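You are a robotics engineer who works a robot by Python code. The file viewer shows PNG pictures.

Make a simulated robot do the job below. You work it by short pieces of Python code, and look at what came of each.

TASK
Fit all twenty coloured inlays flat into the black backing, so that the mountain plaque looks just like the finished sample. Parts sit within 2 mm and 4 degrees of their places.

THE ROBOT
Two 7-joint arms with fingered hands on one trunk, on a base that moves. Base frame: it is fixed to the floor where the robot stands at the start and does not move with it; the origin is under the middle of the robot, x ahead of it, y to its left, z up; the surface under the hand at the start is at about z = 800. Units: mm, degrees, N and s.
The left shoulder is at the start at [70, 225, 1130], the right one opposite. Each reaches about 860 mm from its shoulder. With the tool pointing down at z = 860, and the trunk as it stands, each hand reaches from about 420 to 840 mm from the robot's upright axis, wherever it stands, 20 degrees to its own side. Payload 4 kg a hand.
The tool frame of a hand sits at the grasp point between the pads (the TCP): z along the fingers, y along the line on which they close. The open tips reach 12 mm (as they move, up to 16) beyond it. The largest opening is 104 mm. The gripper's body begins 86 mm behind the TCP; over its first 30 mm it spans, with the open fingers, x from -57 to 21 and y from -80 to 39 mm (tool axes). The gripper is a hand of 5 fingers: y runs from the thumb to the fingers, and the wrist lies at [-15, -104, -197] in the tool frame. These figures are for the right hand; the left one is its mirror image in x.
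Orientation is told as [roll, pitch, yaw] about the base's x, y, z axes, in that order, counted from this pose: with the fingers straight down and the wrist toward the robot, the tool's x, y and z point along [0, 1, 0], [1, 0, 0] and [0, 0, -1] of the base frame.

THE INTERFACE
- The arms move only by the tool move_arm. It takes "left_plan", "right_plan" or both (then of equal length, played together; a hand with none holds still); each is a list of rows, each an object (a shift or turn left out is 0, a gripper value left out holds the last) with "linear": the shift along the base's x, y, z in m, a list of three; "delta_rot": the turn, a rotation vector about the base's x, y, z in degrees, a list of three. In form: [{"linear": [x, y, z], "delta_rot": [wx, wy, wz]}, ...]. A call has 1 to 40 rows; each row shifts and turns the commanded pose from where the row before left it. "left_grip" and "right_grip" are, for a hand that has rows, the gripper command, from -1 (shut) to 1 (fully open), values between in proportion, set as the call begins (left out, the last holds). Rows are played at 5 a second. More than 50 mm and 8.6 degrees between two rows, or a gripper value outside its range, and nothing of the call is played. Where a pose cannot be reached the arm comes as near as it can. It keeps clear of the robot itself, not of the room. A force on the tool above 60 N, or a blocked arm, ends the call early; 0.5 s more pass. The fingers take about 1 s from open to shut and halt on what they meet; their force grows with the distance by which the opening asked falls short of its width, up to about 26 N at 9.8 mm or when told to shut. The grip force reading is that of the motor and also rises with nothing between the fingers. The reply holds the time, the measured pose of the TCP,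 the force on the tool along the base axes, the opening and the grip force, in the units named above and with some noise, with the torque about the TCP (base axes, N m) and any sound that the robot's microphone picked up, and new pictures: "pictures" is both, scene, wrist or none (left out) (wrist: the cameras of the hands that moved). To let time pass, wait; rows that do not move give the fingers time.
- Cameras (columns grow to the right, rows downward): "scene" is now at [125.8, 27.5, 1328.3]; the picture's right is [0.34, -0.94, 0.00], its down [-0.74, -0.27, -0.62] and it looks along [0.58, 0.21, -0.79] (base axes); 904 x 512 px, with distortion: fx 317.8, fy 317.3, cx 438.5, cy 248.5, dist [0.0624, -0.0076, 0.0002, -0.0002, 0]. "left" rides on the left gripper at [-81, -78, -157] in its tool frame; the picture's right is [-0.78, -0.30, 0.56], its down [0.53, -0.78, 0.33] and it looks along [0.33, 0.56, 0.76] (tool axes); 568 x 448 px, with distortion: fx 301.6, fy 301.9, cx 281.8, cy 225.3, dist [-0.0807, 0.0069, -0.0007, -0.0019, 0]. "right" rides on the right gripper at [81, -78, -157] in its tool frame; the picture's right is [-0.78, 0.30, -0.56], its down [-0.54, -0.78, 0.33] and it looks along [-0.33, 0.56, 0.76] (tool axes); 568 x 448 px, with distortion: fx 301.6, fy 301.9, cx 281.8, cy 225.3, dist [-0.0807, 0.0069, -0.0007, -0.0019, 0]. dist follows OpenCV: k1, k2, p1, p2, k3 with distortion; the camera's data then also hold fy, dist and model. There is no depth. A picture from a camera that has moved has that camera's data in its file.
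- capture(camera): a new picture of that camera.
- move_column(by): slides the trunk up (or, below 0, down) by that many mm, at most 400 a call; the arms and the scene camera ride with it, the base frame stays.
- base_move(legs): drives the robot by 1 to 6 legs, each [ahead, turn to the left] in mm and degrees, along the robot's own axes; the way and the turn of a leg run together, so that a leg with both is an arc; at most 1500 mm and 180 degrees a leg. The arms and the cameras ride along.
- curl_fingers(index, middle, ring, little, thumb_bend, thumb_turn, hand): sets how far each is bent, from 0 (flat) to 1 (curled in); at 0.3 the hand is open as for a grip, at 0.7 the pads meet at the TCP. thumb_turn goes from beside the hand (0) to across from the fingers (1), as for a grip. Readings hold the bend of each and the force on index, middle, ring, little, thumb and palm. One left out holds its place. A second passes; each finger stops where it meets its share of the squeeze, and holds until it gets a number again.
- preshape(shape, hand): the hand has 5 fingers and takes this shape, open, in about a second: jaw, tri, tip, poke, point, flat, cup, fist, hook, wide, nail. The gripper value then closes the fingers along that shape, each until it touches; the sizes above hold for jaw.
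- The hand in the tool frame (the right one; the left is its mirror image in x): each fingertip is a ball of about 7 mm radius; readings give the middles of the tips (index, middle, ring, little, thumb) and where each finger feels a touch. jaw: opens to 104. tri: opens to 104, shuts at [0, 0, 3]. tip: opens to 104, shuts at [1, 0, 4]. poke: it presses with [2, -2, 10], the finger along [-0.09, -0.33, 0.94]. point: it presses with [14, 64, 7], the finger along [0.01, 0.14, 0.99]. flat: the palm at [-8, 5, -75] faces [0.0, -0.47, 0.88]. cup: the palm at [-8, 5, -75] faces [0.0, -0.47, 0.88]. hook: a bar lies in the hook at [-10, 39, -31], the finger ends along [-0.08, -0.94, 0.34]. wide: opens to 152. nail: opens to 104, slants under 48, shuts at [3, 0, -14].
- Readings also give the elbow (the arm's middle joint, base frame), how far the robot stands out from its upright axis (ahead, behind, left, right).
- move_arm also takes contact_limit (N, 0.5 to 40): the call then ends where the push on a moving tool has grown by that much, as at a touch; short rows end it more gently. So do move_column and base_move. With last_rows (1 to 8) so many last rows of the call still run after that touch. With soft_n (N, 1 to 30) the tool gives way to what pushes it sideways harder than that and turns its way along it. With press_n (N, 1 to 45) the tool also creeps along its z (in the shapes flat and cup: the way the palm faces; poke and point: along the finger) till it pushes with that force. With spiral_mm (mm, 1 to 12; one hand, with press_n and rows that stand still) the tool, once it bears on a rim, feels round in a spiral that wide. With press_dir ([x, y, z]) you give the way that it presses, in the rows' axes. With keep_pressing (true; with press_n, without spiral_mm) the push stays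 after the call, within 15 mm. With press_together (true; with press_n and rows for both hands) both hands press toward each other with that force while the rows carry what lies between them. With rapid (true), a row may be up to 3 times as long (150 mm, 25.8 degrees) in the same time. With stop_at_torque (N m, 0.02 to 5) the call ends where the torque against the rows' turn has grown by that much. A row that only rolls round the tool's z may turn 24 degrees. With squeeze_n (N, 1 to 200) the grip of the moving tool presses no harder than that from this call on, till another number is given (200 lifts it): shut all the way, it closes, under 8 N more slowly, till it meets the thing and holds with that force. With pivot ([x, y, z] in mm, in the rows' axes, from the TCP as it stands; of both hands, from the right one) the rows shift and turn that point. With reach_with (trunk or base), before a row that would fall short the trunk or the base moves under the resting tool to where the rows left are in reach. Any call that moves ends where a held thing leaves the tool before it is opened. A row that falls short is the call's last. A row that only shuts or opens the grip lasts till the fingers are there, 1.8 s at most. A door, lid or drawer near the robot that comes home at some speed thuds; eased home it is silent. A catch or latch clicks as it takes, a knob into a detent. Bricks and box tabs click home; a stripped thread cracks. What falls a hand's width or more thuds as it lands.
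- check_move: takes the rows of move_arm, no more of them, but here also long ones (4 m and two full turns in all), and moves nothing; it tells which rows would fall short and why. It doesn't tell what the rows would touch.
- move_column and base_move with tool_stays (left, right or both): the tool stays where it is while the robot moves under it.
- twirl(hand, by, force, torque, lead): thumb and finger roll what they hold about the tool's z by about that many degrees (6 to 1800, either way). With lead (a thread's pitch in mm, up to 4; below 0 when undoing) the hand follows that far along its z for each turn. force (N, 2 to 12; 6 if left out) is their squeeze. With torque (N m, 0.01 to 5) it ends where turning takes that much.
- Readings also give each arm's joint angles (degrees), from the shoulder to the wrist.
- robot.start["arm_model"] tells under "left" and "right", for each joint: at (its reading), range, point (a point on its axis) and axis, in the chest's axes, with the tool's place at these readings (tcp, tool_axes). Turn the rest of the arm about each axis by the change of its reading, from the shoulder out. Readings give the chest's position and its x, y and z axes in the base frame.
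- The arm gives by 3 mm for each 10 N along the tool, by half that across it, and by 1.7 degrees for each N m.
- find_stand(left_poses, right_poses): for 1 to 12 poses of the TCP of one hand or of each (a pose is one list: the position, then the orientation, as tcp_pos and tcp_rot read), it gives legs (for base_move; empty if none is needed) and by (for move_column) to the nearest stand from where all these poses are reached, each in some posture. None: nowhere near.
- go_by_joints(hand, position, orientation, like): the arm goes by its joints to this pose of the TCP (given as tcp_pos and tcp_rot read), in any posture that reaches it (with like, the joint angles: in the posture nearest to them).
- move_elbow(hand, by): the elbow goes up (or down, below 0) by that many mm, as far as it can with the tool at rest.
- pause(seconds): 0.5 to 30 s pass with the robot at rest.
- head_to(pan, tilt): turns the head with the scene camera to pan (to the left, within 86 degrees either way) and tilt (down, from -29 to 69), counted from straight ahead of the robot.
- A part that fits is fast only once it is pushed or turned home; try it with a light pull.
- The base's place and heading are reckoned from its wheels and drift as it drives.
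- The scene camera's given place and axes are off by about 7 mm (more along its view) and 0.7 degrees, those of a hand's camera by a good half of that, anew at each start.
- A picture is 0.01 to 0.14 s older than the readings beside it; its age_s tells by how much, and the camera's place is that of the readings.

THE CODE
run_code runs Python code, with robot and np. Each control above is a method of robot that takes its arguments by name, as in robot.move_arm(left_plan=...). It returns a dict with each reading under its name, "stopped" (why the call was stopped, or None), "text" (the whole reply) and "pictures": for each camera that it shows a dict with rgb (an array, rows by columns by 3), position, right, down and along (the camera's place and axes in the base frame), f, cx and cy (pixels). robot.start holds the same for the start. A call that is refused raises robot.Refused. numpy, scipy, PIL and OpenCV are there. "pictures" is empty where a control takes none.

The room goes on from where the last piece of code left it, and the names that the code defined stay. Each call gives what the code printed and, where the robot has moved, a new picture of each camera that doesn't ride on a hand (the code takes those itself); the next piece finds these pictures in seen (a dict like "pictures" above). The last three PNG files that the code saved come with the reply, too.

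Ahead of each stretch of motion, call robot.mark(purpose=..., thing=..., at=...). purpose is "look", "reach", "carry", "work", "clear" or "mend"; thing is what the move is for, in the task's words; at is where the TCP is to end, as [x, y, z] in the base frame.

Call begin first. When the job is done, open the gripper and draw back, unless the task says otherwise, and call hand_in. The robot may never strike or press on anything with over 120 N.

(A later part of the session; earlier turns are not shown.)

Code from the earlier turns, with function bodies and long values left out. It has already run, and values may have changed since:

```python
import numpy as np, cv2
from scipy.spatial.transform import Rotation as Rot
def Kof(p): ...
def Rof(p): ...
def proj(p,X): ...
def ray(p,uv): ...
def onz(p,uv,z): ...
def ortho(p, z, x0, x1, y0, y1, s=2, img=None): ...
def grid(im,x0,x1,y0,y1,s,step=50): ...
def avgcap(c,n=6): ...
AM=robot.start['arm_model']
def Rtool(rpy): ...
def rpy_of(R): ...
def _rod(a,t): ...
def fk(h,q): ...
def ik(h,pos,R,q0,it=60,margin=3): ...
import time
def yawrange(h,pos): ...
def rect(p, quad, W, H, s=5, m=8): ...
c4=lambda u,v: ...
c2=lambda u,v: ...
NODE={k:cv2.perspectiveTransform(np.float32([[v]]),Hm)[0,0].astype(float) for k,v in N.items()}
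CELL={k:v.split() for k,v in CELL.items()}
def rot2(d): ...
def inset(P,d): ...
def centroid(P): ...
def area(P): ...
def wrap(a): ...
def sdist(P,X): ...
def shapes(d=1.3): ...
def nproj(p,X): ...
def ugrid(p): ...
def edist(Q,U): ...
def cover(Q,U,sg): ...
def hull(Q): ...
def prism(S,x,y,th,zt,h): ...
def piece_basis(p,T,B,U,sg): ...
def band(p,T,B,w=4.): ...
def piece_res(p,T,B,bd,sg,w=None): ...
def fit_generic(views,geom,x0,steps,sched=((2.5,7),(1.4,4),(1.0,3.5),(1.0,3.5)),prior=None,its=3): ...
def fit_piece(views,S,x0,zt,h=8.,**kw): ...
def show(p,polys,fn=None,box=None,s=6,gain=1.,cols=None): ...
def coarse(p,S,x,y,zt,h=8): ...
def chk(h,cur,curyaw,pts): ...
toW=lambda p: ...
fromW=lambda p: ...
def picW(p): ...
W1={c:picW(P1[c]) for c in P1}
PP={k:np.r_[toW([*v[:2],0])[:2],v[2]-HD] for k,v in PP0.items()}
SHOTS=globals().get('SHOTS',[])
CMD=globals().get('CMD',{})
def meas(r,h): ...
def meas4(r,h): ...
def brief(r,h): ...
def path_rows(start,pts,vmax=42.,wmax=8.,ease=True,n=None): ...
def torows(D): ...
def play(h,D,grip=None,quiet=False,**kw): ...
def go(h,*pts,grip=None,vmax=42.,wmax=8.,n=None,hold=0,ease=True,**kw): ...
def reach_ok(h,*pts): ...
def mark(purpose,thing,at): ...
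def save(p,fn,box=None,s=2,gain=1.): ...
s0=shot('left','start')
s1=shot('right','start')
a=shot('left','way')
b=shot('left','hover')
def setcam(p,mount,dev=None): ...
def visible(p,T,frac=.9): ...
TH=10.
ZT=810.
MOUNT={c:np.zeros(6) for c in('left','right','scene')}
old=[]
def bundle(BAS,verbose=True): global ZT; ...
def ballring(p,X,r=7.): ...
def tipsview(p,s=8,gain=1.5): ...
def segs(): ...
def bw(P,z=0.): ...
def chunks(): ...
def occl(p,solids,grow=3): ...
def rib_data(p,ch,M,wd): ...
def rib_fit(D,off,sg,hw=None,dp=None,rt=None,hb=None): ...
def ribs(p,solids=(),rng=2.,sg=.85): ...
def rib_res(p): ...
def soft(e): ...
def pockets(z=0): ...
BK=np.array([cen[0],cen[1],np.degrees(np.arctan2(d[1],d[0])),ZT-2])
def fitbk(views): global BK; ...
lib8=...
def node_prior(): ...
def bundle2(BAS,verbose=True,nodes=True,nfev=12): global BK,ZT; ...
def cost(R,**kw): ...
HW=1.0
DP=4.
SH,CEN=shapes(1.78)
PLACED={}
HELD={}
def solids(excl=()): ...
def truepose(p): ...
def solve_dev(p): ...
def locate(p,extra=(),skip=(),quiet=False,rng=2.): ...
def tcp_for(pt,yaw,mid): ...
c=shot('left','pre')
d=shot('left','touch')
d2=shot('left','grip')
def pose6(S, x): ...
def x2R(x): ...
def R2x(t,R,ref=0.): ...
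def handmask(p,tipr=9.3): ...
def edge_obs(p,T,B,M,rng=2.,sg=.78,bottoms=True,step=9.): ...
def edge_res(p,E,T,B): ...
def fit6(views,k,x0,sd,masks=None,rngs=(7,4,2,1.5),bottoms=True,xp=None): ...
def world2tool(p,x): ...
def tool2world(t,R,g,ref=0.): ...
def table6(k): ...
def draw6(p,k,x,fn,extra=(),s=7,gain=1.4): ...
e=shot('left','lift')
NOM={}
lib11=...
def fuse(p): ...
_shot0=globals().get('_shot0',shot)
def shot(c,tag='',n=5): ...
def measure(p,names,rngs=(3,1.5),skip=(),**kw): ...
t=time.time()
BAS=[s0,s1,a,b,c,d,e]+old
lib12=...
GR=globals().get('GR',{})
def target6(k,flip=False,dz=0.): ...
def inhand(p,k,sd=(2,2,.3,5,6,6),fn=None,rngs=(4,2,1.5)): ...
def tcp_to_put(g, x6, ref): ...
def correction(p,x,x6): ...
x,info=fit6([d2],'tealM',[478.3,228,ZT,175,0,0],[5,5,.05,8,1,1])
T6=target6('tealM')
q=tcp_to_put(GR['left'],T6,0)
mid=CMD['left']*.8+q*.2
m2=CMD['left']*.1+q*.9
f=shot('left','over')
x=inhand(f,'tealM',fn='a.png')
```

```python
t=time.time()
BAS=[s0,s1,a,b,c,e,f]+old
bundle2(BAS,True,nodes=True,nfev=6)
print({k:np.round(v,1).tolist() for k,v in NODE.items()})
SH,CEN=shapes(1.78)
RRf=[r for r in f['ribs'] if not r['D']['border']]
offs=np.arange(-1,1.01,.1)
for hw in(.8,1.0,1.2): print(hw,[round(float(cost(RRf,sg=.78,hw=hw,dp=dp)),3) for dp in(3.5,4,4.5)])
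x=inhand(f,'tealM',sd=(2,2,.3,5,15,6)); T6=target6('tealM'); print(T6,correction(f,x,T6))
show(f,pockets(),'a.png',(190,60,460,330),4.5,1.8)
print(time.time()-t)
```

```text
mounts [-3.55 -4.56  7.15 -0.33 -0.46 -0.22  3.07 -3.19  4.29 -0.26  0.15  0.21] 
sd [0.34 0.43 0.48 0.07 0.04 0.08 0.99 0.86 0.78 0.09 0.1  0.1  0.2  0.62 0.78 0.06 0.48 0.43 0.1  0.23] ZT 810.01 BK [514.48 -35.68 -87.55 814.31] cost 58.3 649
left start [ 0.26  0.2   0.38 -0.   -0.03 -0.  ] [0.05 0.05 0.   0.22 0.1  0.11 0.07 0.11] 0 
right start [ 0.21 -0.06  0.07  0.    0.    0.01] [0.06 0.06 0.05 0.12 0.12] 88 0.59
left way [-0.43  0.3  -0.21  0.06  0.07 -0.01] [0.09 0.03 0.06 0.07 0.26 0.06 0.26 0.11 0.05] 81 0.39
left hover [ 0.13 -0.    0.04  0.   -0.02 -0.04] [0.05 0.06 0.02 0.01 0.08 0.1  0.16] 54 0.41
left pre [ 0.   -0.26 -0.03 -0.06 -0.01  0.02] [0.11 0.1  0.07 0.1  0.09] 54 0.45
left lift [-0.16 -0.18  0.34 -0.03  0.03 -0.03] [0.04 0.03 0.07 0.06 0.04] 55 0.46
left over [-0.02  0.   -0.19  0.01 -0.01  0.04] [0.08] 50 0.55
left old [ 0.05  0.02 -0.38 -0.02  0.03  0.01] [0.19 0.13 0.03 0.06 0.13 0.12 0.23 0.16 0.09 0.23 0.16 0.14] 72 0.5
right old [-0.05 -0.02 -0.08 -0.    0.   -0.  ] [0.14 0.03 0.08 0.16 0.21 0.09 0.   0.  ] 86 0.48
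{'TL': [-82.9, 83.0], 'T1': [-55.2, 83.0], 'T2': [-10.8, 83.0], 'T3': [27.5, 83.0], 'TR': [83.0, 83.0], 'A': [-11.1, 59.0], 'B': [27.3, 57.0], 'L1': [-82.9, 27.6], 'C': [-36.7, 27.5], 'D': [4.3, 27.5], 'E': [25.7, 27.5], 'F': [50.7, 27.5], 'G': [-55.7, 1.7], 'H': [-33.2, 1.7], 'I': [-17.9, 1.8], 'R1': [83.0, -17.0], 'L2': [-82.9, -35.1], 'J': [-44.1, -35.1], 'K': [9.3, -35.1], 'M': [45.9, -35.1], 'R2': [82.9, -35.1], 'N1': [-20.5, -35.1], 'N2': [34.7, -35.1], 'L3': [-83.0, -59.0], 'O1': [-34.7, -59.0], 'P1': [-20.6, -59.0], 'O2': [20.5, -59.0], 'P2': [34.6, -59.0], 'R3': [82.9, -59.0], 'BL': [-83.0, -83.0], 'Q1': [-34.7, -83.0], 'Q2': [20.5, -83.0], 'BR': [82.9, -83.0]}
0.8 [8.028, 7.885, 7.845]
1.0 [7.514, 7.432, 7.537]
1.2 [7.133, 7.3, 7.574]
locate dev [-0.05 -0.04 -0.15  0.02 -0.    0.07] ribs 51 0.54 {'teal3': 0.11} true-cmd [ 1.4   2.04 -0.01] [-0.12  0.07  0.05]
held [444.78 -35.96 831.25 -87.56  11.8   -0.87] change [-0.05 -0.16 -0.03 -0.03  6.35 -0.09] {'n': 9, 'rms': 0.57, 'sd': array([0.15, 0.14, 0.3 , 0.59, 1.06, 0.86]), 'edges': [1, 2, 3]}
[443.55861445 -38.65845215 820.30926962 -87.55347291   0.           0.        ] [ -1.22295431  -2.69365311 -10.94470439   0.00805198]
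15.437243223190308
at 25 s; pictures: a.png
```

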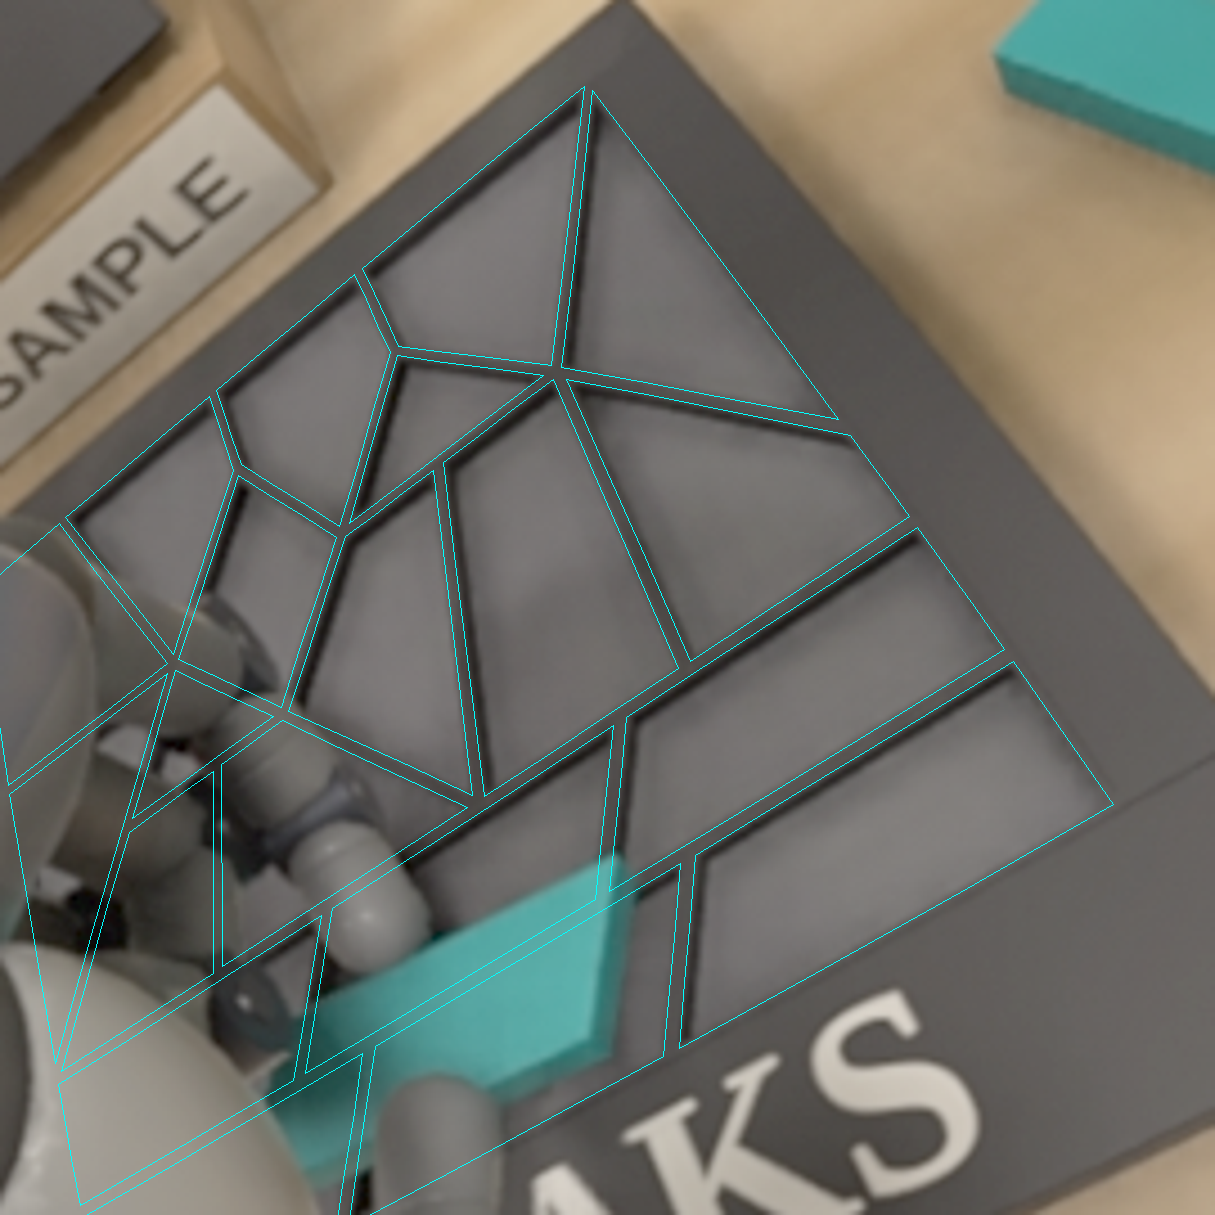

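```python
GR['left']=f['g']
mark('carry','teal inlay (middle of the lower water row)',CMD['left']+[-1.25,-2.9,-11,0])
r=play('left',[[-1.25,-2.9,0,.3],[0,0,0,0],[0,0,-2,0],[0,0,-2,0],[0,0,-1,0],[0,0,0,0]],contact_limit=3)
g=shot('left','down1'); x=inhand(g,'tealM',sd=(2,2,.3,5,15,6),fn='a.png'); print(correction(g,x,T6))
```

```text
t26.8 left tcp [442.8 -37.1 817.3] rpy [-0.1  0.1  3.4] cmd [443.3 -37.8 817.    3.2] F [-0.7  0.4  0. ] w 14.9 gf 4.2 tips [-3.1, 13.7, -12.9] [-2.4, -17.0, -15.6] ff [4.5, 0.0, 0.0, 0.0, 4.5, 0.0] stop None
    {'left_touch': [[0.2, 8.8, -8.5], None, None, None, [0.3, -11.6, -7.1]], "left joints allow a turn about the tool's z of": [250.0, -10.0]}
locate dev [ 0.55 -0.45  0.18  0.03 -0.08  0.02] ribs 46 0.57 {'teal3': 0.23} true-cmd [0.57 0.69 0.42] [-0.12  0.02  0.21]
held [442.73 -40.2  826.65 -87.03  11.06  -0.81] change [ 0.01  0.03 -0.04  0.07 -0.75  0.  ] {'n': 9, 'rms': 0.54, 'sd': array([0.14, 0.14, 0.29, 0.54, 0.96, 0.83]), 'edges': [1, 2, 3]}
[ 0.85871618  1.53327388 -6.3375143  -0.52716954]
at 27 s; pictures: scene, a.png
```

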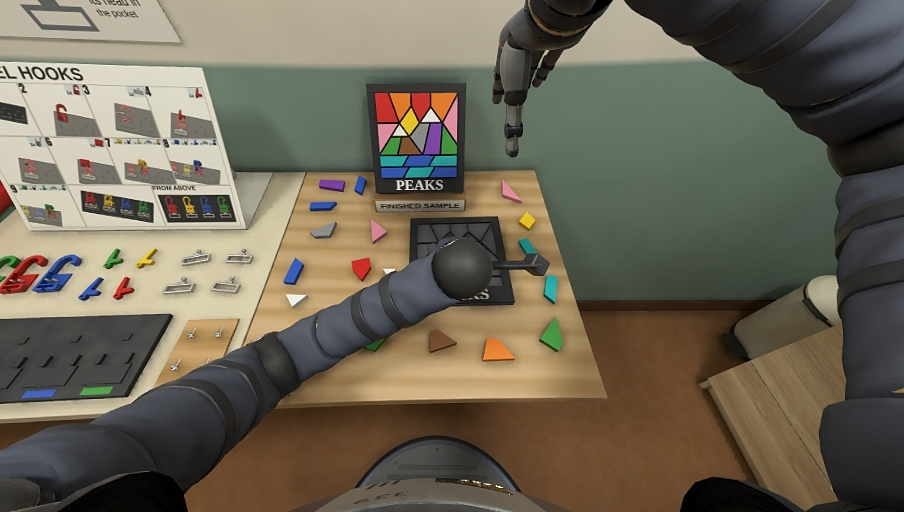

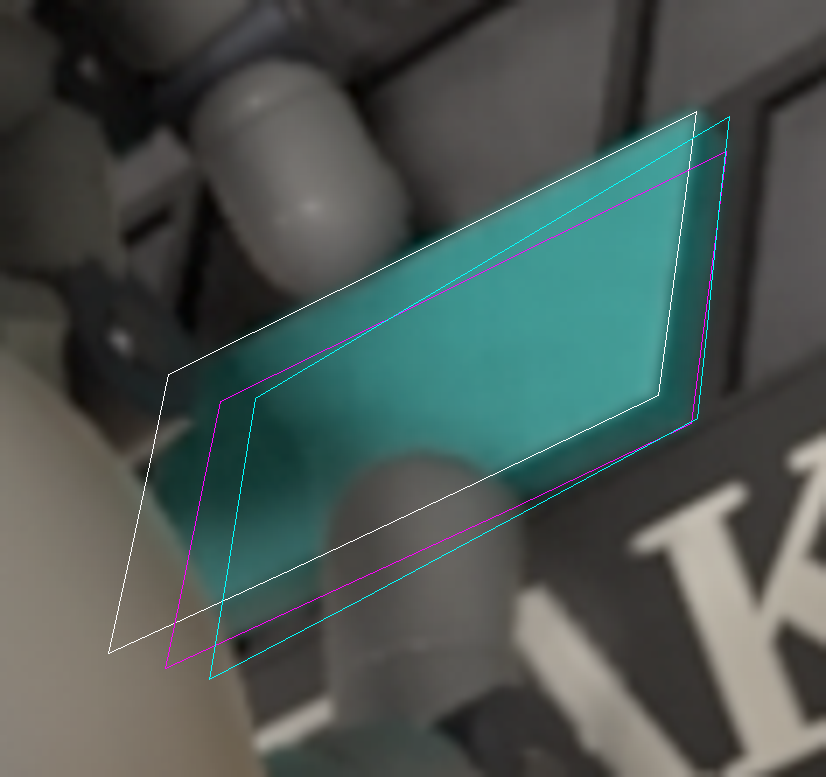

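```python
GR['left']=g['g']
r=play('left',[[.7,1.1,-.5,-.3],[0,0,-1.5,0],[0,0,-1.5,0],[0,0,-1.5,0],[0,0,-1.,0],[0,0,-.7,0],[0,0,0,0],[0,0,0,0]],contact_limit=3)
g2=shot('left','down2'); x=inhand(g2,'tealM',sd=(2,2,.3,5,15,6),rngs=(2,1.5))
x,info=fit6([g2],'tealM',T6,[2,2,.5,4,6,6]); print(np.round(x-T6,2),info)
draw6(g2,'tealM',x,'a.png',extra=[bw(inset([NODE[n] for n in CELL['tealM']],HW))])
```

```text
t28.6 left tcp [443.  -35.7 811.6] rpy [ 0.  -0.1  2.9] cmd [444.  -36.7 810.3   2.9] F [1.7 1.8 1.5] w 14.9 gf 3.8 tips [-3.1, 13.7, -12.9] [-2.4, -17.0, -15.6] ff [5.6, 0.0, 0.0, 0.0, 4.6, 0.0] stop None
    {'left_mean force': [1.51, 1.69, 1.43], 'left_touch': [[0.2, 9.6, -7.4], None, None, None, [1.1, -10.5, -7.8]], "left joints allow a turn about the tool's z of": [250.0, -10.0]}
locate dev [ 0.69 -1.04  0.01 -0.08 -0.04  0.09] ribs 47 0.42 {} true-cmd [0.19 0.27 1.26] [-0.08 -0.09  0.07]
held [443.11 -39.56 820.78 -87.28   2.05   0.05] change [ 0.1  -0.04  0.    0.18 -9.05  1.06] {'n': 5, 'rms': 0.07, 'sd': array([0.28, 0.46, 0.3 , 1.27, 3.04, 1.2 ]), 'edges': [1, 2, 3]}
[-0.21 -0.84 -0.02 -0.46  0.68 -0.16] {'n': 5, 'rms': 0.04, 'sd': array([0.33, 0.47, 0.49, 1.17, 2.73, 1.21]), 'edges': [1, 2, 3]}
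at 29 s; pictures: scene, a.png
```

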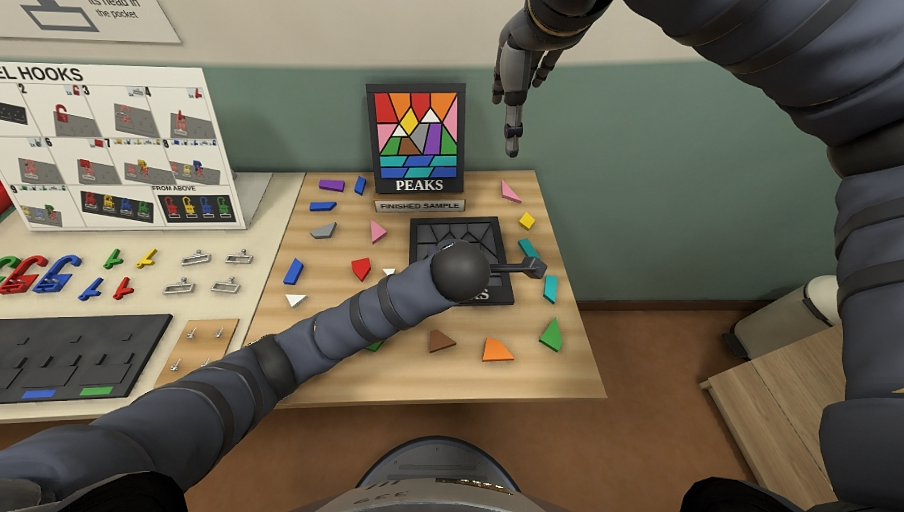

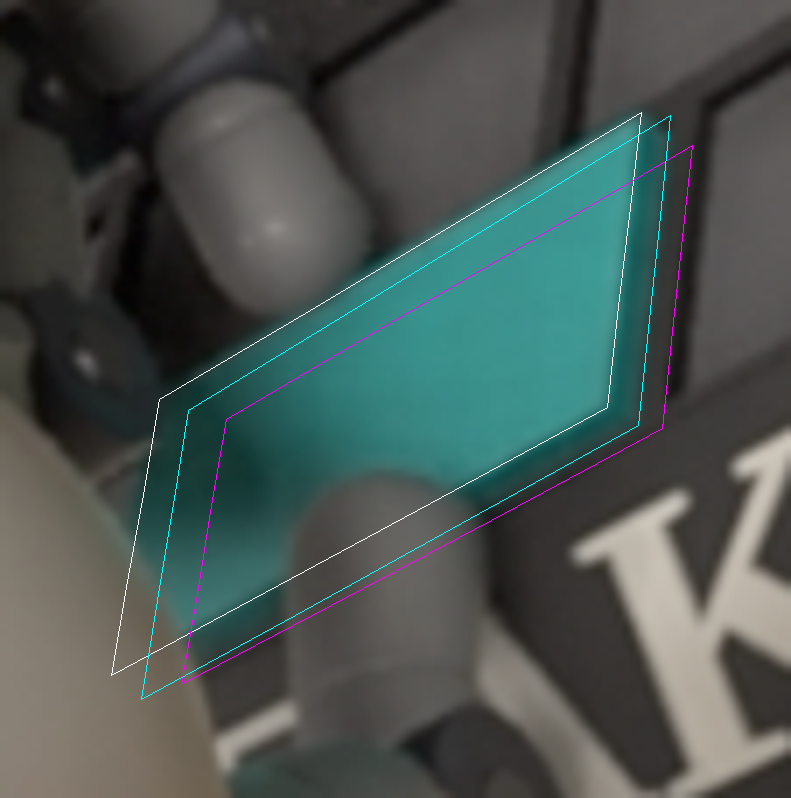

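```python
def chord(S,phi,c=np.zeros(2)):
    u=np.array([np.cos(np.radians(phi)),np.sin(np.radians(phi))]); out=[]
    E=np.roll(S,-1,0)-S; L=np.linalg.norm(E,axis=1); E=E/L[:,None]; Nn=np.c_[E[:,1],-E[:,0]]
    for sg in(1,-1):
        den=Nn@(u*sg); t=np.where(den>1e-6,(Nn*(S-c)).sum(1)/np.maximum(den,1e-6),1e9); i=t.argmin(); P=c+u*sg*t[i]; s=(P-S[i])@E[i]
        out.append((t[i],np.degrees(np.arctan2(u[0]*sg*Nn[i,1]-u[1]*sg*Nn[i,0],den[i])),min(s,L[i]-s),i))
    return out
def cell_at(P):
    for k,v in CELL.items():
        if sdist(np.array([NODE[n] for n in v]),P)<0: return k
    return 'frame'
for k in SH:
    if k=='tealM': continue
    res=[]
    for phi in np.arange(0,180,1.):
        A,B=chord(SH[k],phi); res.append((max(abs(A[1]),abs(B[1]))+(0 if min(A[2],B[2])>3.5 else 20),phi,A,B))
    sc=np.array([r[0] for r in res]); idx=[i for i in np.argsort(sc) if sc[i]<=sc[i-1] and sc[i]<=sc[(i+1)%180]][:3]
    print(k,np.round(PP[k]),'turn',round(float(wrap(BK[2]-PP[k][2]))),'to',np.round(bw(CEN[k])[:2]))
    for i in idx:
        s_,phi,A,B=res[i]; u=rot2(phi)[:,0]
        if s_<45: print(f"    phi {phi:.0f} w {A[0]+B[0]:.1f} ang {A[1]:.0f} {B[1]:.0f} margin {A[2]:.1f} {B[2]:.1f} pickyaw {wrap(PP[k][2]+phi):.0f} placeyaw {wrap(BK[2]+phi):.0f}",cell_at(CEN[k]+u*(A[0]+7)),cell_at(CEN[k]-u*(B[0]+7)))
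```

```text
red1 [397. 123. 356.] turn -84 to [565.  31.]
    phi 90 w 51.9 ang 0 -0 margin 7.6 17.1 pickyaw 86 placeyaw 2 frame pink1
    phi 9 w 33.6 ang 10 -9 margin 27.0 20.9 pickyaw 5 placeyaw -79 orange1 frame
    phi 61 w 48.9 ang -42 29 margin 9.5 3.9 pickyaw 57 placeyaw -27 orange1 pink1
orange1 [307. -90. 345.] turn -73 to [576.  -2.]
    phi 9 w 33.5 ang -10 10 margin 6.4 21.6 pickyaw -6 placeyaw -79 red2 red1
    phi 115 w 38.2 ang -25 26 margin 13.1 16.8 pickyaw 100 placeyaw 27 frame yellow
    phi 54 w 40.5 ang 36 -35 margin 5.4 18.3 pickyaw 39 placeyaw -34 frame red1
red2 [479. 156. 286.] turn -14 to [577. -41.]
    phi 179 w 34.9 ang 0 1 margin 3.0 4.1 pickyaw 105 placeyaw 91 orange1 orange2
    phi 21 w 35.7 ang -21 5 margin 11.2 3.7 pickyaw -53 placeyaw -67 orange2 yellow
    phi 155 w 35.9 ang 24 -13 margin 10.6 3.6 pickyaw 81 placeyaw 67 orange1 white2
orange2 [341. 210. 234.] turn 38 to [580. -83.]
    phi 165 w 38.9 ang 15 -15 margin 11.1 26.1 pickyaw 39 placeyaw 77 red2 pink2
    phi 64 w 42.4 ang 26 -26 margin 20.6 15.8 pickyaw -62 placeyaw -24 frame white2
    phi 120 w 39.8 ang -30 30 margin 10.6 18.6 pickyaw -6 placeyaw 32 frame pink2
pink2 [ 703. -164.  296.] turn -23 to [ 548. -106.]
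    phi 165 w 25.0 ang -15 15 margin 8.3 39.8 pickyaw 101 placeyaw 77 orange2 frame
    phi 20 w 27.9 ang -20 16 margin 42.1 3.6 pickyaw -44 placeyaw -68 frame purple
    phi 18 w 28.0 ang -18 18 margin 42.5 2.9 pickyaw -46 placeyaw -70 frame purple
yellow [ 609. -194.  275.] turn -2 to [543. -19.]
    phi 140 w 27.9 ang 1 -1 margin 13.6 10.2 pickyaw 55 placeyaw 52 orange1 grey
    phi 31 w 31.7 ang -5 5 margin 10.4 8.1 pickyaw -54 placeyaw -57 red2 white1
white2 [408. 265.  88.] turn -176 to [553. -61.]
    phi 64 w 20.5 ang -26 26 margin 8.1 15.5 pickyaw 152 placeyaw -24 orange2 grey
    phi 116 w 20.6 ang 26 -26 margin 8.0 15.5 pickyaw -156 placeyaw 28 red2 purple
    phi 0 w 26.0 ang 38 -38 margin 10.6 10.5 pickyaw 88 placeyaw -88 orange2 red2
pink1 [575. 138. 137.] turn 135 to [519.  32.]
    phi 162 w 26.0 ang 18 -19 margin 14.1 27.4 pickyaw -61 placeyaw 74 frame green1
    phi 117 w 33.1 ang -27 26 margin 4.2 32.3 pickyaw -106 placeyaw 29 red1 green1
    phi 45 w 45.4 ang 45 -45 margin 8.9 23.3 pickyaw -178 placeyaw -43 red1 frame
white1 [467.  98. 219.] turn 53 to [523.   1.]
    phi 117 w 17.0 ang 26 -27 margin 7.2 11.8 pickyaw -24 placeyaw 29 pink1 brown
    phi 63 w 17.2 ang -27 27 margin 7.0 11.9 pickyaw -78 placeyaw -25 yellow green1
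    phi 0 w 20.6 ang 36 -37 margin 8.6 8.7 pickyaw -141 placeyaw -88 yellow pink1
green1 [329. 110. 252.] turn 20 to [494.  18.]
    phi 153 w 24.4 ang -10 10 margin 16.3 9.4 pickyaw 45 placeyaw 65 pink1 brown
    phi 79 w 33.8 ang 11 11 margin 3.8 12.1 pickyaw -29 placeyaw -9 white1 teal1
    phi 90 w 33.2 ang 0 -0 margin 0.2 9.2 pickyaw -18 placeyaw 2 pink1 teal1
brown [330.  -1. 289.] turn -16 to [494. -16.]
    phi 94 w 33.4 ang -4 -4 margin 3.6 21.7 pickyaw 23 placeyaw 6 white1 blueM
    phi 90 w 33.3 ang 0 0 margin 2.2 20.8 pickyaw 19 placeyaw 2 yellow blueM
    phi 10 w 33.0 ang 26 -27 margin 20.0 10.8 pickyaw -61 placeyaw -78 grey green1
grey [574. 252.  46.] turn -134 to [517. -41.]
    phi 152 w 27.7 ang -13 13 margin 10.7 28.8 pickyaw -162 placeyaw 64 yellow purple
    phi 11 w 32.0 ang -26 25 margin 21.5 3.6 pickyaw 57 placeyaw -77 purple brown
    phi 63 w 45.4 ang 27 -27 margin 6.3 20.2 pickyaw 109 placeyaw -25 white2 brown
purple [724. 265. 363.] turn -90 to [510. -68.]
    phi 90 w 59.0 ang -0 0 margin 5.5 11.7 pickyaw 93 placeyaw 2 white2 teal3
    phi 170 w 27.2 ang -5 6 margin 30.2 25.2 pickyaw 173 placeyaw 82 grey green2
green2 [ 343. -195.  234.] turn 38 to [504. -99.]
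    phi 16 w 27.6 ang 20 -20 margin 9.5 15.8 pickyaw -110 placeyaw -72 pink2 purple
    phi 158 w 33.9 ang 18 22 margin 24.9 3.6 pickyaw 32 placeyaw 70 purple frame
    phi 63 w 36.4 ang -27 27 margin 20.7 4.7 pickyaw -63 placeyaw -25 pink2 teal3
teal1 [ 438. -212.  163.] turn 109 to [466.  18.]
    phi 90 w 20.3 ang -0 -0 margin 25.9 19.6 pickyaw -107 placeyaw 2 green1 blue1
    phi 167 w 49.9 ang 13 -18 margin 3.8 6.2 pickyaw -30 placeyaw 79 frame blueM
    phi 165 w 49.9 ang 15 -16 margin 2.8 5.3 pickyaw -32 placeyaw 77 frame blueM
blueM [725. 197. 176.] turn 96 to [467. -38.]
    phi 90 w 20.3 ang 0 0 margin 19.5 19.5 pickyaw -94 placeyaw 2 brown tealM
    phi 162 w 45.0 ang -13 -13 margin 3.7 3.7 pickyaw -22 placeyaw 74 teal1 teal3
    phi 153 w 44.0 ang -4 -4 margin 0.2 0.2 pickyaw -31 placeyaw 65 brown tealM
teal3 [ 530. -185.   20.] turn -107 to [469. -93.]
    phi 90 w 20.3 ang 0 0 margin 19.6 25.9 pickyaw 110 placeyaw 2 green2 blue3
    phi 167 w 49.9 ang -18 13 margin 6.2 3.8 pickyaw -173 placeyaw 79 blueM frame
    phi 165 w 49.9 ang -16 15 margin 5.3 2.8 pickyaw -175 placeyaw 77 blueM frame
blue1 [651. 274. 274.] turn -1 to [442.  17.]
    phi 90 w 20.5 ang 0 0 margin 25.8 19.6 pickyaw 4 placeyaw 2 teal1 frame
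    phi 167 w 49.9 ang 13 -18 margin 3.9 6.2 pickyaw 81 placeyaw 79 frame tealM
    phi 165 w 49.8 ang 15 -16 margin 2.9 5.4 pickyaw 79 placeyaw 77 frame tealM
blue3 [468. 286. 174.] turn 99 to [446. -94.]
    phi 90 w 20.5 ang 0 0 margin 19.6 25.9 pickyaw -96 placeyaw 2 teal3 frame
    phi 167 w 50.0 ang -18 13 margin 6.2 3.9 pickyaw -19 placeyaw 79 tealM frame
    phi 165 w 49.9 ang -16 15 margin 5.4 2.9 pickyaw -21 placeyaw 77 tealM frame
at 29 s; pictures: none, as the robot has not moved
```

```python
qL=np.array(r['left_joint angles']); print(qL)
def yawlim(pos,dz,adv,q0,sg=-1,h='left'):
    P=np.array([pos[0]-adv,pos[1],800-1130-dz]); q=np.array(q0,float); p0,Rc,_,_=fk(h,q); y0=rpy_of(Rc)[2]
    for s in np.linspace(0,1,8)[1:]: q,e=ik(h,p0+(P-p0)*s,Rtool([0,0,y0*(1-s)]),q)
    last=None
    for y in range(0,150,3):
        q,e=ik(h,P,Rtool([0,0,sg*y]),q,it=30)
        if e>.5: break
        last=sg*y
    return last
q0=AM['left']['at']
for nm,pos in(('blueM',(725,197)),('pink2 mirrored',(703,164))):
    for dz in(0,-70,-130): print(nm,dz,[yawlim(pos,dz,adv,q0) for adv in(0,20,40,60)])
def tri(pa,ua,pb,ub):
    da,db=ray(pa,ua)[0],ray(pb,ub)[0]; t=np.linalg.lstsq(np.c_[da,-db],pb['position']-pa['position'],rcond=None)[0]
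    A,B=pa['position']+t[0]*da,pb['position']+t[1]*db; return np.round((A+B)/2),round(float(np.linalg.norm(A-B)),1)
print('sample TR',tri(a,c2(283,6),s1,c2(571,206)),'BR',tri(a,c2(566,156),s1,c2(402,432)),'BL',tri(s0,c2(948,255),s1,c2(153,287)),'TL',tri(a,c2(150,263),s1,c2(297,-8)))
print('block',np.round(onz(s0,[c2(963,311),c2(845,207)],800)),np.round(onz(f,[c2(525,204)],800)),'table back',np.round(onz(s0,[c2(663,345)],800)),np.round(onz(s1,[c2(595,456)],800)))
print('board foot',np.round(onz(s0,[c2(677,574)],800)))
```

```text
[  34.5    5.2  -61.3  112.8   -0.5 -108.6   63.6]
blueM 0 [-63, -75, -84, -96]
blueM -70 [-69, -81, -90, -102]
blueM -130 [-72, -81, -93, -105]
pink2 mirrored 0 [-78, -87, -99, -111]
pink2 mirrored -70 [-84, -93, -105, -120]
pink2 mirrored -130 [-84, -96, -108, -120]
sample TR (array([ 767.,  -50., 1030.]), 2.7) BR (array([664., -54., 846.]), 3.5) BL (array([656., 143., 847.]), 3.6) TL (array([ 761.,  145., 1029.]), 1.6)
block [[641. 147. 800.]
 [781. 153. 800.]] [[647. -55. 800.]] table back [[774. 342. 800.]] [[ 792. -242.  800.]]
board foot [[581. 421. 800.]]
at 29 s; pictures: none, as the robot has not moved
```

```python
lib13=r'''
def gval(w): return float(np.clip((w+0.8)/52.-1,-1,1))
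CX={'left':.3,'right':-.3}
def release(h,k,w,up=22,name=None):
    mark('clear',name or k+' inlay',CMD[h]+[0,0,up,0])
    r=play(h,[[0,0,0,0],[0,0,0,0],[0,0,3,0],[0,0,(up-3)*.6,0],[0,0,(up-3)*.4,0]],grip=gval(w),quiet=True); HELD.pop(h,None); return r
def check_placed(p,k,flip=False,fn=None):
    T6=target6(k,flip); PLACED[k]=np.array([T6[0],T6[1],T6[3]]); locate(p)
    M=occl(p,[],0); x,info=fit6([p],k,T6,[3,3,.05,5,.05,.05],rngs=(4,2,1.5),bottoms=False)
    y,i2=fit6([p],k,x,[3,3,1.,5,6,6],rngs=(2,1.5),bottoms=False)
    print('placed',k,'flat fit',np.round((x-T6)[[0,1,3]],2),info['n'],info['rms'],info['edges'],'free',np.round(y-T6,2),i2['rms'],i2['sd'])
    PLACED[k]=x[[0,1,3]]
    if fn: show(p,[pose6(SH[k],T6)[0],bw(inset([NODE[n] for n in CELL[k]],HW))],fn,s=7,gain=1.5,cols=[(255,255,255),(0,255,255)])
    return x,y
def grasp_pose(h,k,x,phi,ref,off=(0,0),top=-9.6):
    # x: pose of the inlay; phi: pinch line in the inlay's frame
    yaw=ref+wrap(2*(x[3]+phi-ref))/2; A,B=chord(SH[k],phi,np.array(off,float))
    m=np.array(off)+rot2(phi)[:,0]*(A[0]-B[0])/2; c=x[:2]+rot2(x[3])@m
    return np.r_[tcp_for(c,yaw,[CX[h],-1.0]),ZT+top,yaw],A[0]+B[0]
def travel(h,q,zt=845.,**kw):
    s=CMD[h]; d=np.linalg.norm(q[:2]-s[:2]); f=min(.3,25/max(d,1))
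    m1=s*(1-f)+q*f; m2=s*f+q*(1-f); m1[2]=max(zt,s[2]); m2[2]=max(zt,q[2])
    return go(h,m1,m2,q,**kw)
def pregrasp(h,k,phi,ref,off=(0,0),extra=11,zt=845.,fn='b.png',name=None,**kw):
    q,w=grasp_pose(h,k,table6(k),phi,ref,off); mark('reach',name or k+' inlay',q); q[2]=817
    r=travel(h,q,zt,grip=gval(min(w+extra,47)),hold=1,**kw); return look_pick(h,k,phi,ref,off,fn)
def look_pick(h,k,phi,ref,off=(0,0),fn='b.png'):
    p=shot(h,'pre '+k); locate(p,skip=(k,))
    x,info=fit6([p],k,table6(k),[4,4,.05,5,.05,.05],rngs=(4,2,1.5)); print('pick',k,np.round((x-table6(k))[[0,1,3]],2),info)
    PP[k]=x[[0,1,3]]; q,w=grasp_pose(h,k,x,phi,ref,off); t,R=truepose(p)
    d=np.r_[q[:3]-t,wrap(q[3]-rpy_of(R)[2])]; print('to go',np.round(d,2),'width',round(w,1)); p['d']=d
    X=t+p['tips']@R.T
    if fn: draw6(p,k,x,fn,extra=[ballring(p,X[0]),ballring(p,X[4])],s=5)
    return p
'''
open('lib13.py','w').write(lib13); exec(lib13)
r=release('left','tealM',26,name='teal inlay'); brief(r,'left')
p=shot('left','after tealM'); check_placed(p,'tealM',fn='a.png')
print('wall',np.round(onz(W1['scene'],[(620,300),(700,300)],90)),np.round(onz(W1['scene'],[(620,310),(700,310)],0)))
p=pregrasp('left','blue3',90,-96,name='blue inlay (bottom right)')
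```

```text
t30.7 left tcp [442.4 -36.5 832.1] rpy [0.  0.  2.9] cmd [444.  -36.7 832.3   2.9] F [-0.1 -0.   0.5] w 26.3 gf 0.1 tips [-2.3, 20.9, -12.6] [-2.6, -22.1, -14.9] ff [0.1, 0.1, 0.0, 0.1, 0.0, 0.1] stop None
    {"left joints allow a turn about the tool's z of": [250.0, 0.0]}
locate dev [ 0.34  0.01 -0.07  0.    0.03  0.06] ribs 50 0.43 {'yellow': 0.09, 'teal3': 0.08} true-cmd [-0.89  0.72 -0.01] [-0.07  0.03  0.05]
placed tealM flat fit [-0.52 -0.36 -0.16] 11 0.9 [0, 1, 2, 3] free [-0.51 -0.47  0.12  0.16  0.24  1.92] 0.3 [0.32 0.36 0.81 0.48 0.77 0.76]
wall [[  818.  -780.    90.]
 [  822. -1109.    90.]] [[  816.  -819.     0.]
 [  822. -1164.     0.]]
t34.0 left tcp [469.1 282.1 817.1] rpy [  0.1   0.  -96.3] cmd [468.  284.4 817.  -96.3] F [ 0.2 -0.9  0.8] w 31.7 gf 0.1 tips [-1.8, 23.6, -13.1] [-2.0, -24.5, -15.0] ff [0.0, 0.0, 0.0, 0.0, 0.1, 0.1] stop None
    {"left joints allow a turn about the tool's z of": [120.0, -150.0]}
locate dev [-0.05  0.21  0.55 -0.16 -0.02  0.12] ribs 42 0.48 {'white2': 0.15, 'white1': 0.06, 'red1': 0.21, 'orange2': 0.09, 'green1': 0.09} true-cmd [ 0.99 -1.58  1.02] [ 0.05 -0.16  0.17]
pick blue3 [-0.09 -0.15  0.54] {'n': 17, 'rms': 0.93, 'sd': array([0.08, 0.06, 0.05, 0.22, 0.05, 0.05]), 'edges': [0, 1, 2, 3]}
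to go [ -1.07   1.43 -17.61   0.36] width 20.5
at 34 s; pictures: scene, a.png, b.png
```

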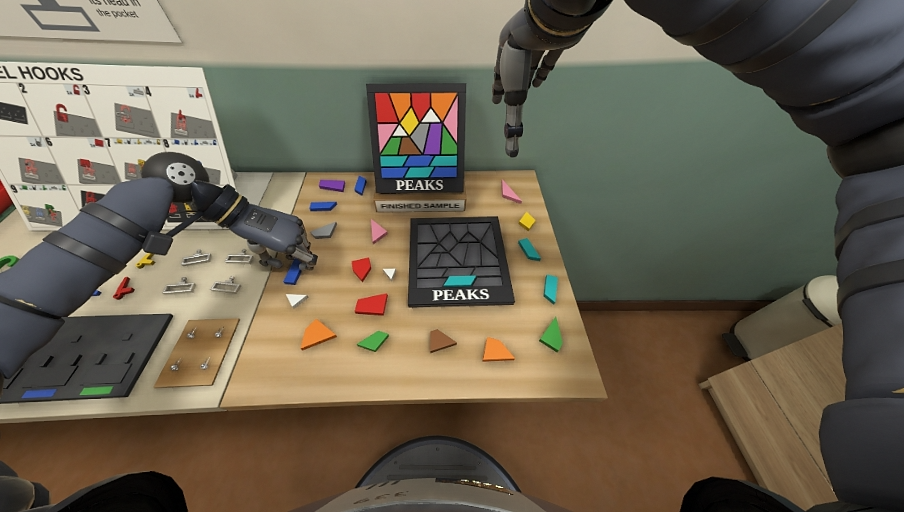

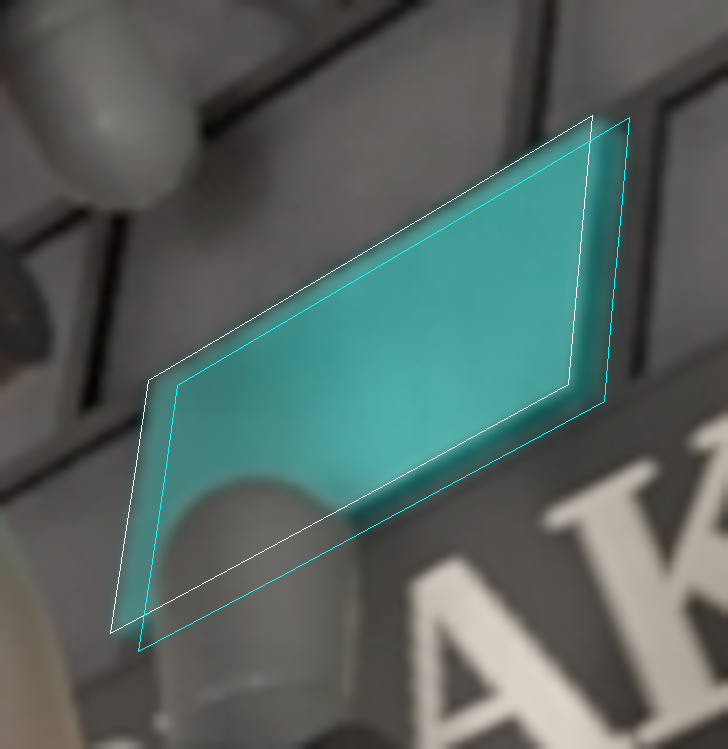

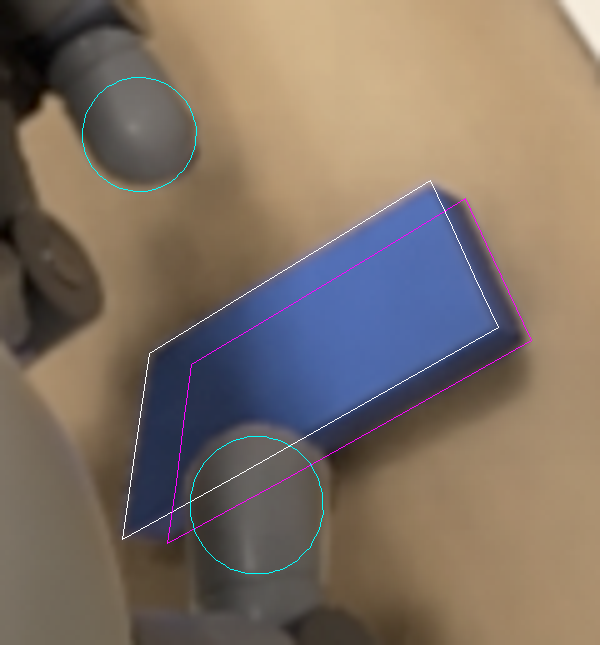

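```python
r=play('left',[[-.5,.7,-6,.3],[0,0,-6,0],[0,0,-5,0]]+[[0,0,-1.2,0]]*9,contact_limit=1.5)
p=shot('left','touch blue3'); locate(p,skip=('blue3',)); t_,R_=truepose(p); print(t_, p['tcp'])
q,w=grasp_pose('left','blue3',table6('blue3'),90,-96); print(q,q[:3]-t_)
X=t_+p['tips']@R_.T; draw6(p,'blue3',table6('blue3'),'a.png',extra=[ballring(p,X[0]),ballring(p,X[4])],s=7,gain=1.7)
```

```text
t36.8 left tcp [465.7 284.8 793.7] rpy [  0.1   0.2 -95.8] cmd [465.7 284.8 793.7 -95.8] F [ 0.6  0.3 -0.2] w 33.3 gf 0.0 tips [-2.1, 22.9, -14.6] [-2.0, -24.5, -15.0] ff [0.0, 0.0, 0.0, 0.0, 0.0, 0.0] stop stopped in row 11 (left hand): the force on the tool changed by as much as was asked; the commanded pose now lies on the row's line, as far along as the tool got
    {"left joints allow a turn about the tool's z of": [120.0, -150.0]}
locate dev [ 0.31  0.42 -0.33 -0.02  0.05 -0.  ] ribs 33 0.44 {'white2': 0.25, 'white1': 0.11, 'red1': 0.08, 'orange2': 0.24} true-cmd [ 0.65  0.48 -0.05] [-0.02  0.15  0.02]
[466.35390262 285.25715633 793.6524559 ] [466.04753657 284.83393607 793.98249942]
[467.95149283 284.23550717 800.41081477 -95.7711578 ] [ 1.59759021 -1.02164915  6.75835887]
at 37 s; pictures: scene, a.png
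```

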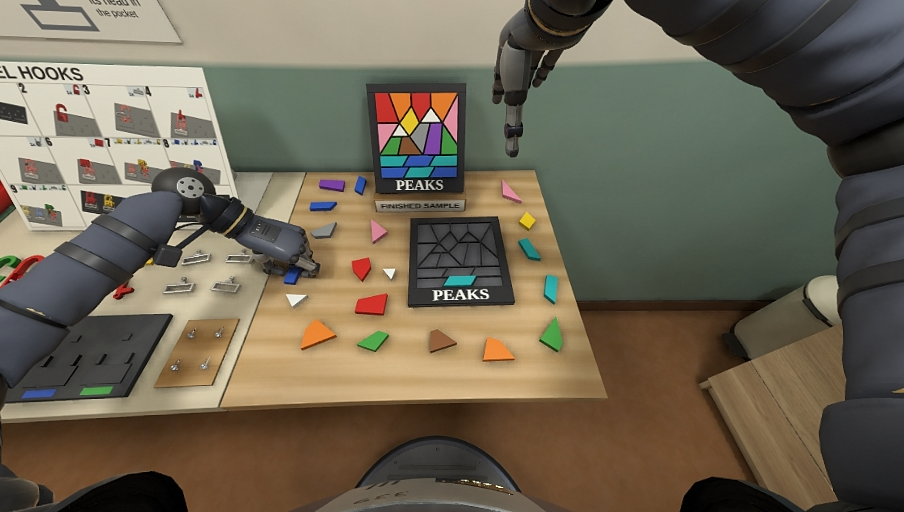

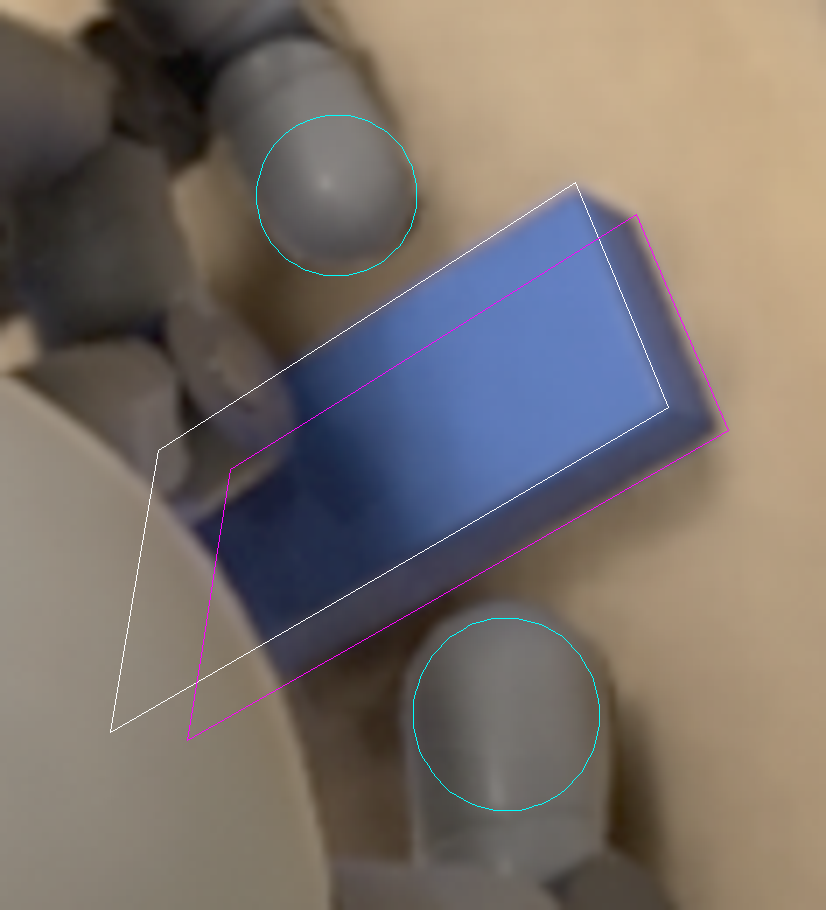

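```python
lib14=r'''
def close(h,k,sq=4,fn=None):
    r=play(h,[[0,0,0,0]],grip=-1,squeeze_n=sq)
    p=shot(h,'grip '+k); HELD[h]=k; locate(p,extra=[pose6(SH[k],table6(k))])
    x,info=fit6([p],k,table6(k),[5,5,.05,8,1.5,1.5],rngs=(7,4,2,1.5)); GR[h]=world2tool(p,x); p['x']=x
    print('gripped',k,np.round(x-table6(k),2),info,'in tool',np.round(GR[h][0],2))
    if fn: draw6(p,k,x,fn)
    return p
def carry(h,k,ref,flip=False,above=8.,zt=848.,fn='a.png',name=None,via=None,sd=(2,2,.3,5,12,12),**kw):
    g=GR[h]; GR[h]=(g[0]+[0,0,.3],g[1]); T6=target6(k,flip); q=tcp_to_put(GR[h],T6,ref); mark('carry',name or k+' inlay',q)
    q[2]+=above; s=CMD[h]; up=s+[0,0,14,0]; d=np.linalg.norm(q[:2]-s[:2]); f=min(.3,25/max(d,1))
    m1=s*(1-f)+q*f; m1[2]=zt; m2=s*f+q*(1-f); m2[2]=zt; top=q+[0,0,15,0]
    D=np.r_[[[0,0,4,0],[0,0,10,0]],path_rows(up,[m1]+(via or [])+[m2,top],36,7.5),[[0,0,-7,0],[0,0,-5,0],[0,0,-3,0],[0,0,0,0]]]
    r=play(h,D,**kw); return look_put(h,k,flip,fn,sd)
def look_put(h,k,flip=False,fn='a.png',sd=(2,2,.3,5,8,8)):
    p=shot(h,'over '+k); x=inhand(p,k,sd=sd,fn=fn); GR[h]=p['g']; p['d']=correction(p,x,target6(k,flip)); print('to go',np.round(p['d'],2),'in tool',np.round(p['g'][0],2)); return p
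'''
open('lib14.py','w').write(lib14); exec(lib14)
r=play('left',[[1.0,-.6,3.5,0],[.6,-.4,3.3,0],[0,0,0,0]])
p=close('left','blue3',fn='b.png')
```

```text
t37.7 left tcp [467.9 285.6 801. ] rpy [  0.1   0.2 -95.8] cmd [467.3 283.8 800.5 -95.8] F [0.3 0.3 0.3] w 31.9 gf 0.1 tips [-2.2, 24.3, -12.7] [-2.0, -24.5, -15.0] ff [0.0, 0.0, 0.0, 0.0, 0.0, 0.0] stop None
    {"left joints allow a turn about the tool's z of": [120.0, -150.0]}
t39.4 left tcp [467.9 285.7 801.4] rpy [  0.1   0.2 -95.8] cmd [467.3 283.8 800.5 -95.8] F [0.4 0.1 2.6] w 13.4 gf 4.5 tips [-3.5, 14.1, -13.7] [-2.7, -16.6, -13.8] ff [6.7, 0.1, 0.1, 0.0, 7.5, 0.0] stop None
    {'left_mean force': [-0.04, 0.11, 0.85], 'left_touch': [[0.7, 9.1, -6.6], None, None, None, [0.5, -12.1, -7.1]], "left joints allow a turn about the tool's z of": [120.0, -150.0]}
locate dev [-0.11 -0.48  0.02  0.    0.01  0.05] ribs 38 0.51 {'white2': 0.1, 'white1': 0.13, 'red1': 0.09, 'orange2': 0.38, 'green1': 0.03} true-cmd [0.66 1.64 1.27] [ 0.    0.19 -0.02]
gripped blue3 [ 0.15  1.41 -0.    0.63  0.2  -2.04] {'n': 9, 'rms': 0.56, 'sd': array([0.09, 0.23, 0.05, 0.66, 0.64, 0.69]), 'edges': [1, 2, 3]} in tool [ 0.4  -1.67 -8.23]
at 39 s; pictures: scene, b.png
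```

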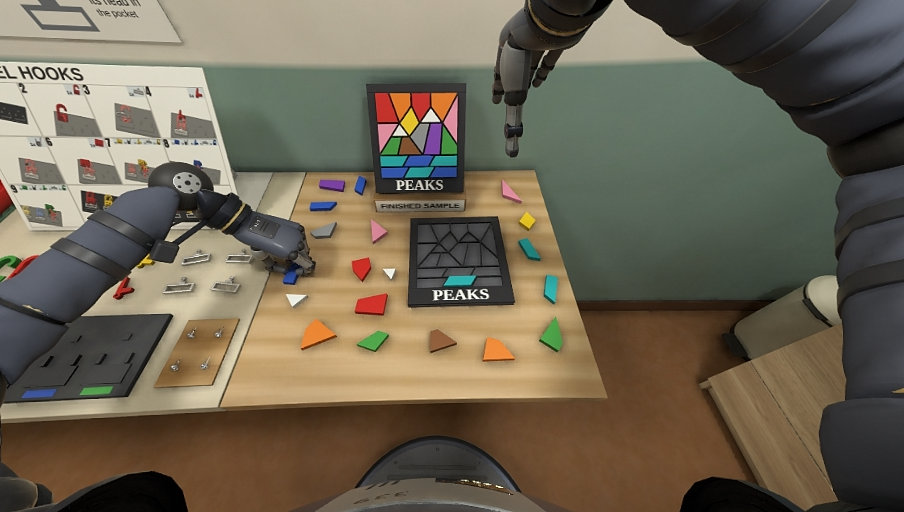

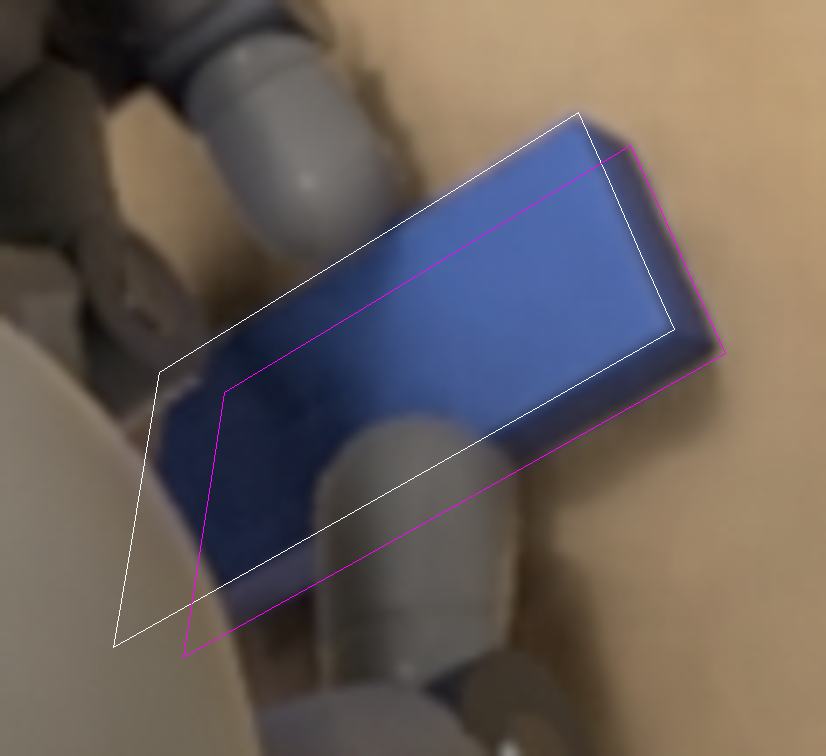

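```python
p=carry('left','blue3',2,name='blue inlay (bottom right)')
```

```text
t43.8 left tcp [446.4 -93.3 820.6] rpy [-0.1  0.1  1.7] cmd [447.2 -94.3 820.4   1.8] F [ 0.1  0.3 -0.1] w 13.2 gf 3.6 tips [-3.5, 14.1, -13.7] [-1.1, -16.8, -13.8] ff [6.7, 0.0, 0.0, 0.0, 6.6, 0.0] stop None
    {'left_touch': [[2.0, 9.1, -7.0], None, None, None, [3.6, -12.1, -6.9]], "left joints allow a turn about the tool's z of": [230.0, -10.0]}
locate dev [-0.04 -0.31  0.42  0.08 -0.13  0.08] ribs 20 0.47 {'pink2': 0.14, 'yellow': 0.14, 'teal3': 0.21} true-cmd [-0.85  0.23  0.75] [-0.02 -0.02  0.02]
held [444.53 -93.03 828.97 -90.95   7.13  -1.35] change [-0.14  0.7  -0.09 -3.42  5.14 -1.61] {'n': 11, 'rms': 0.41, 'sd': array([0.14, 0.14, 0.29, 0.39, 0.84, 0.7 ]), 'edges': [1, 2, 3]}
to go [ 1.05 -0.82 -8.66  3.39] in tool [ 1.1  -1.79 -7.84]
at 44 s; pictures: scene, a.png
```

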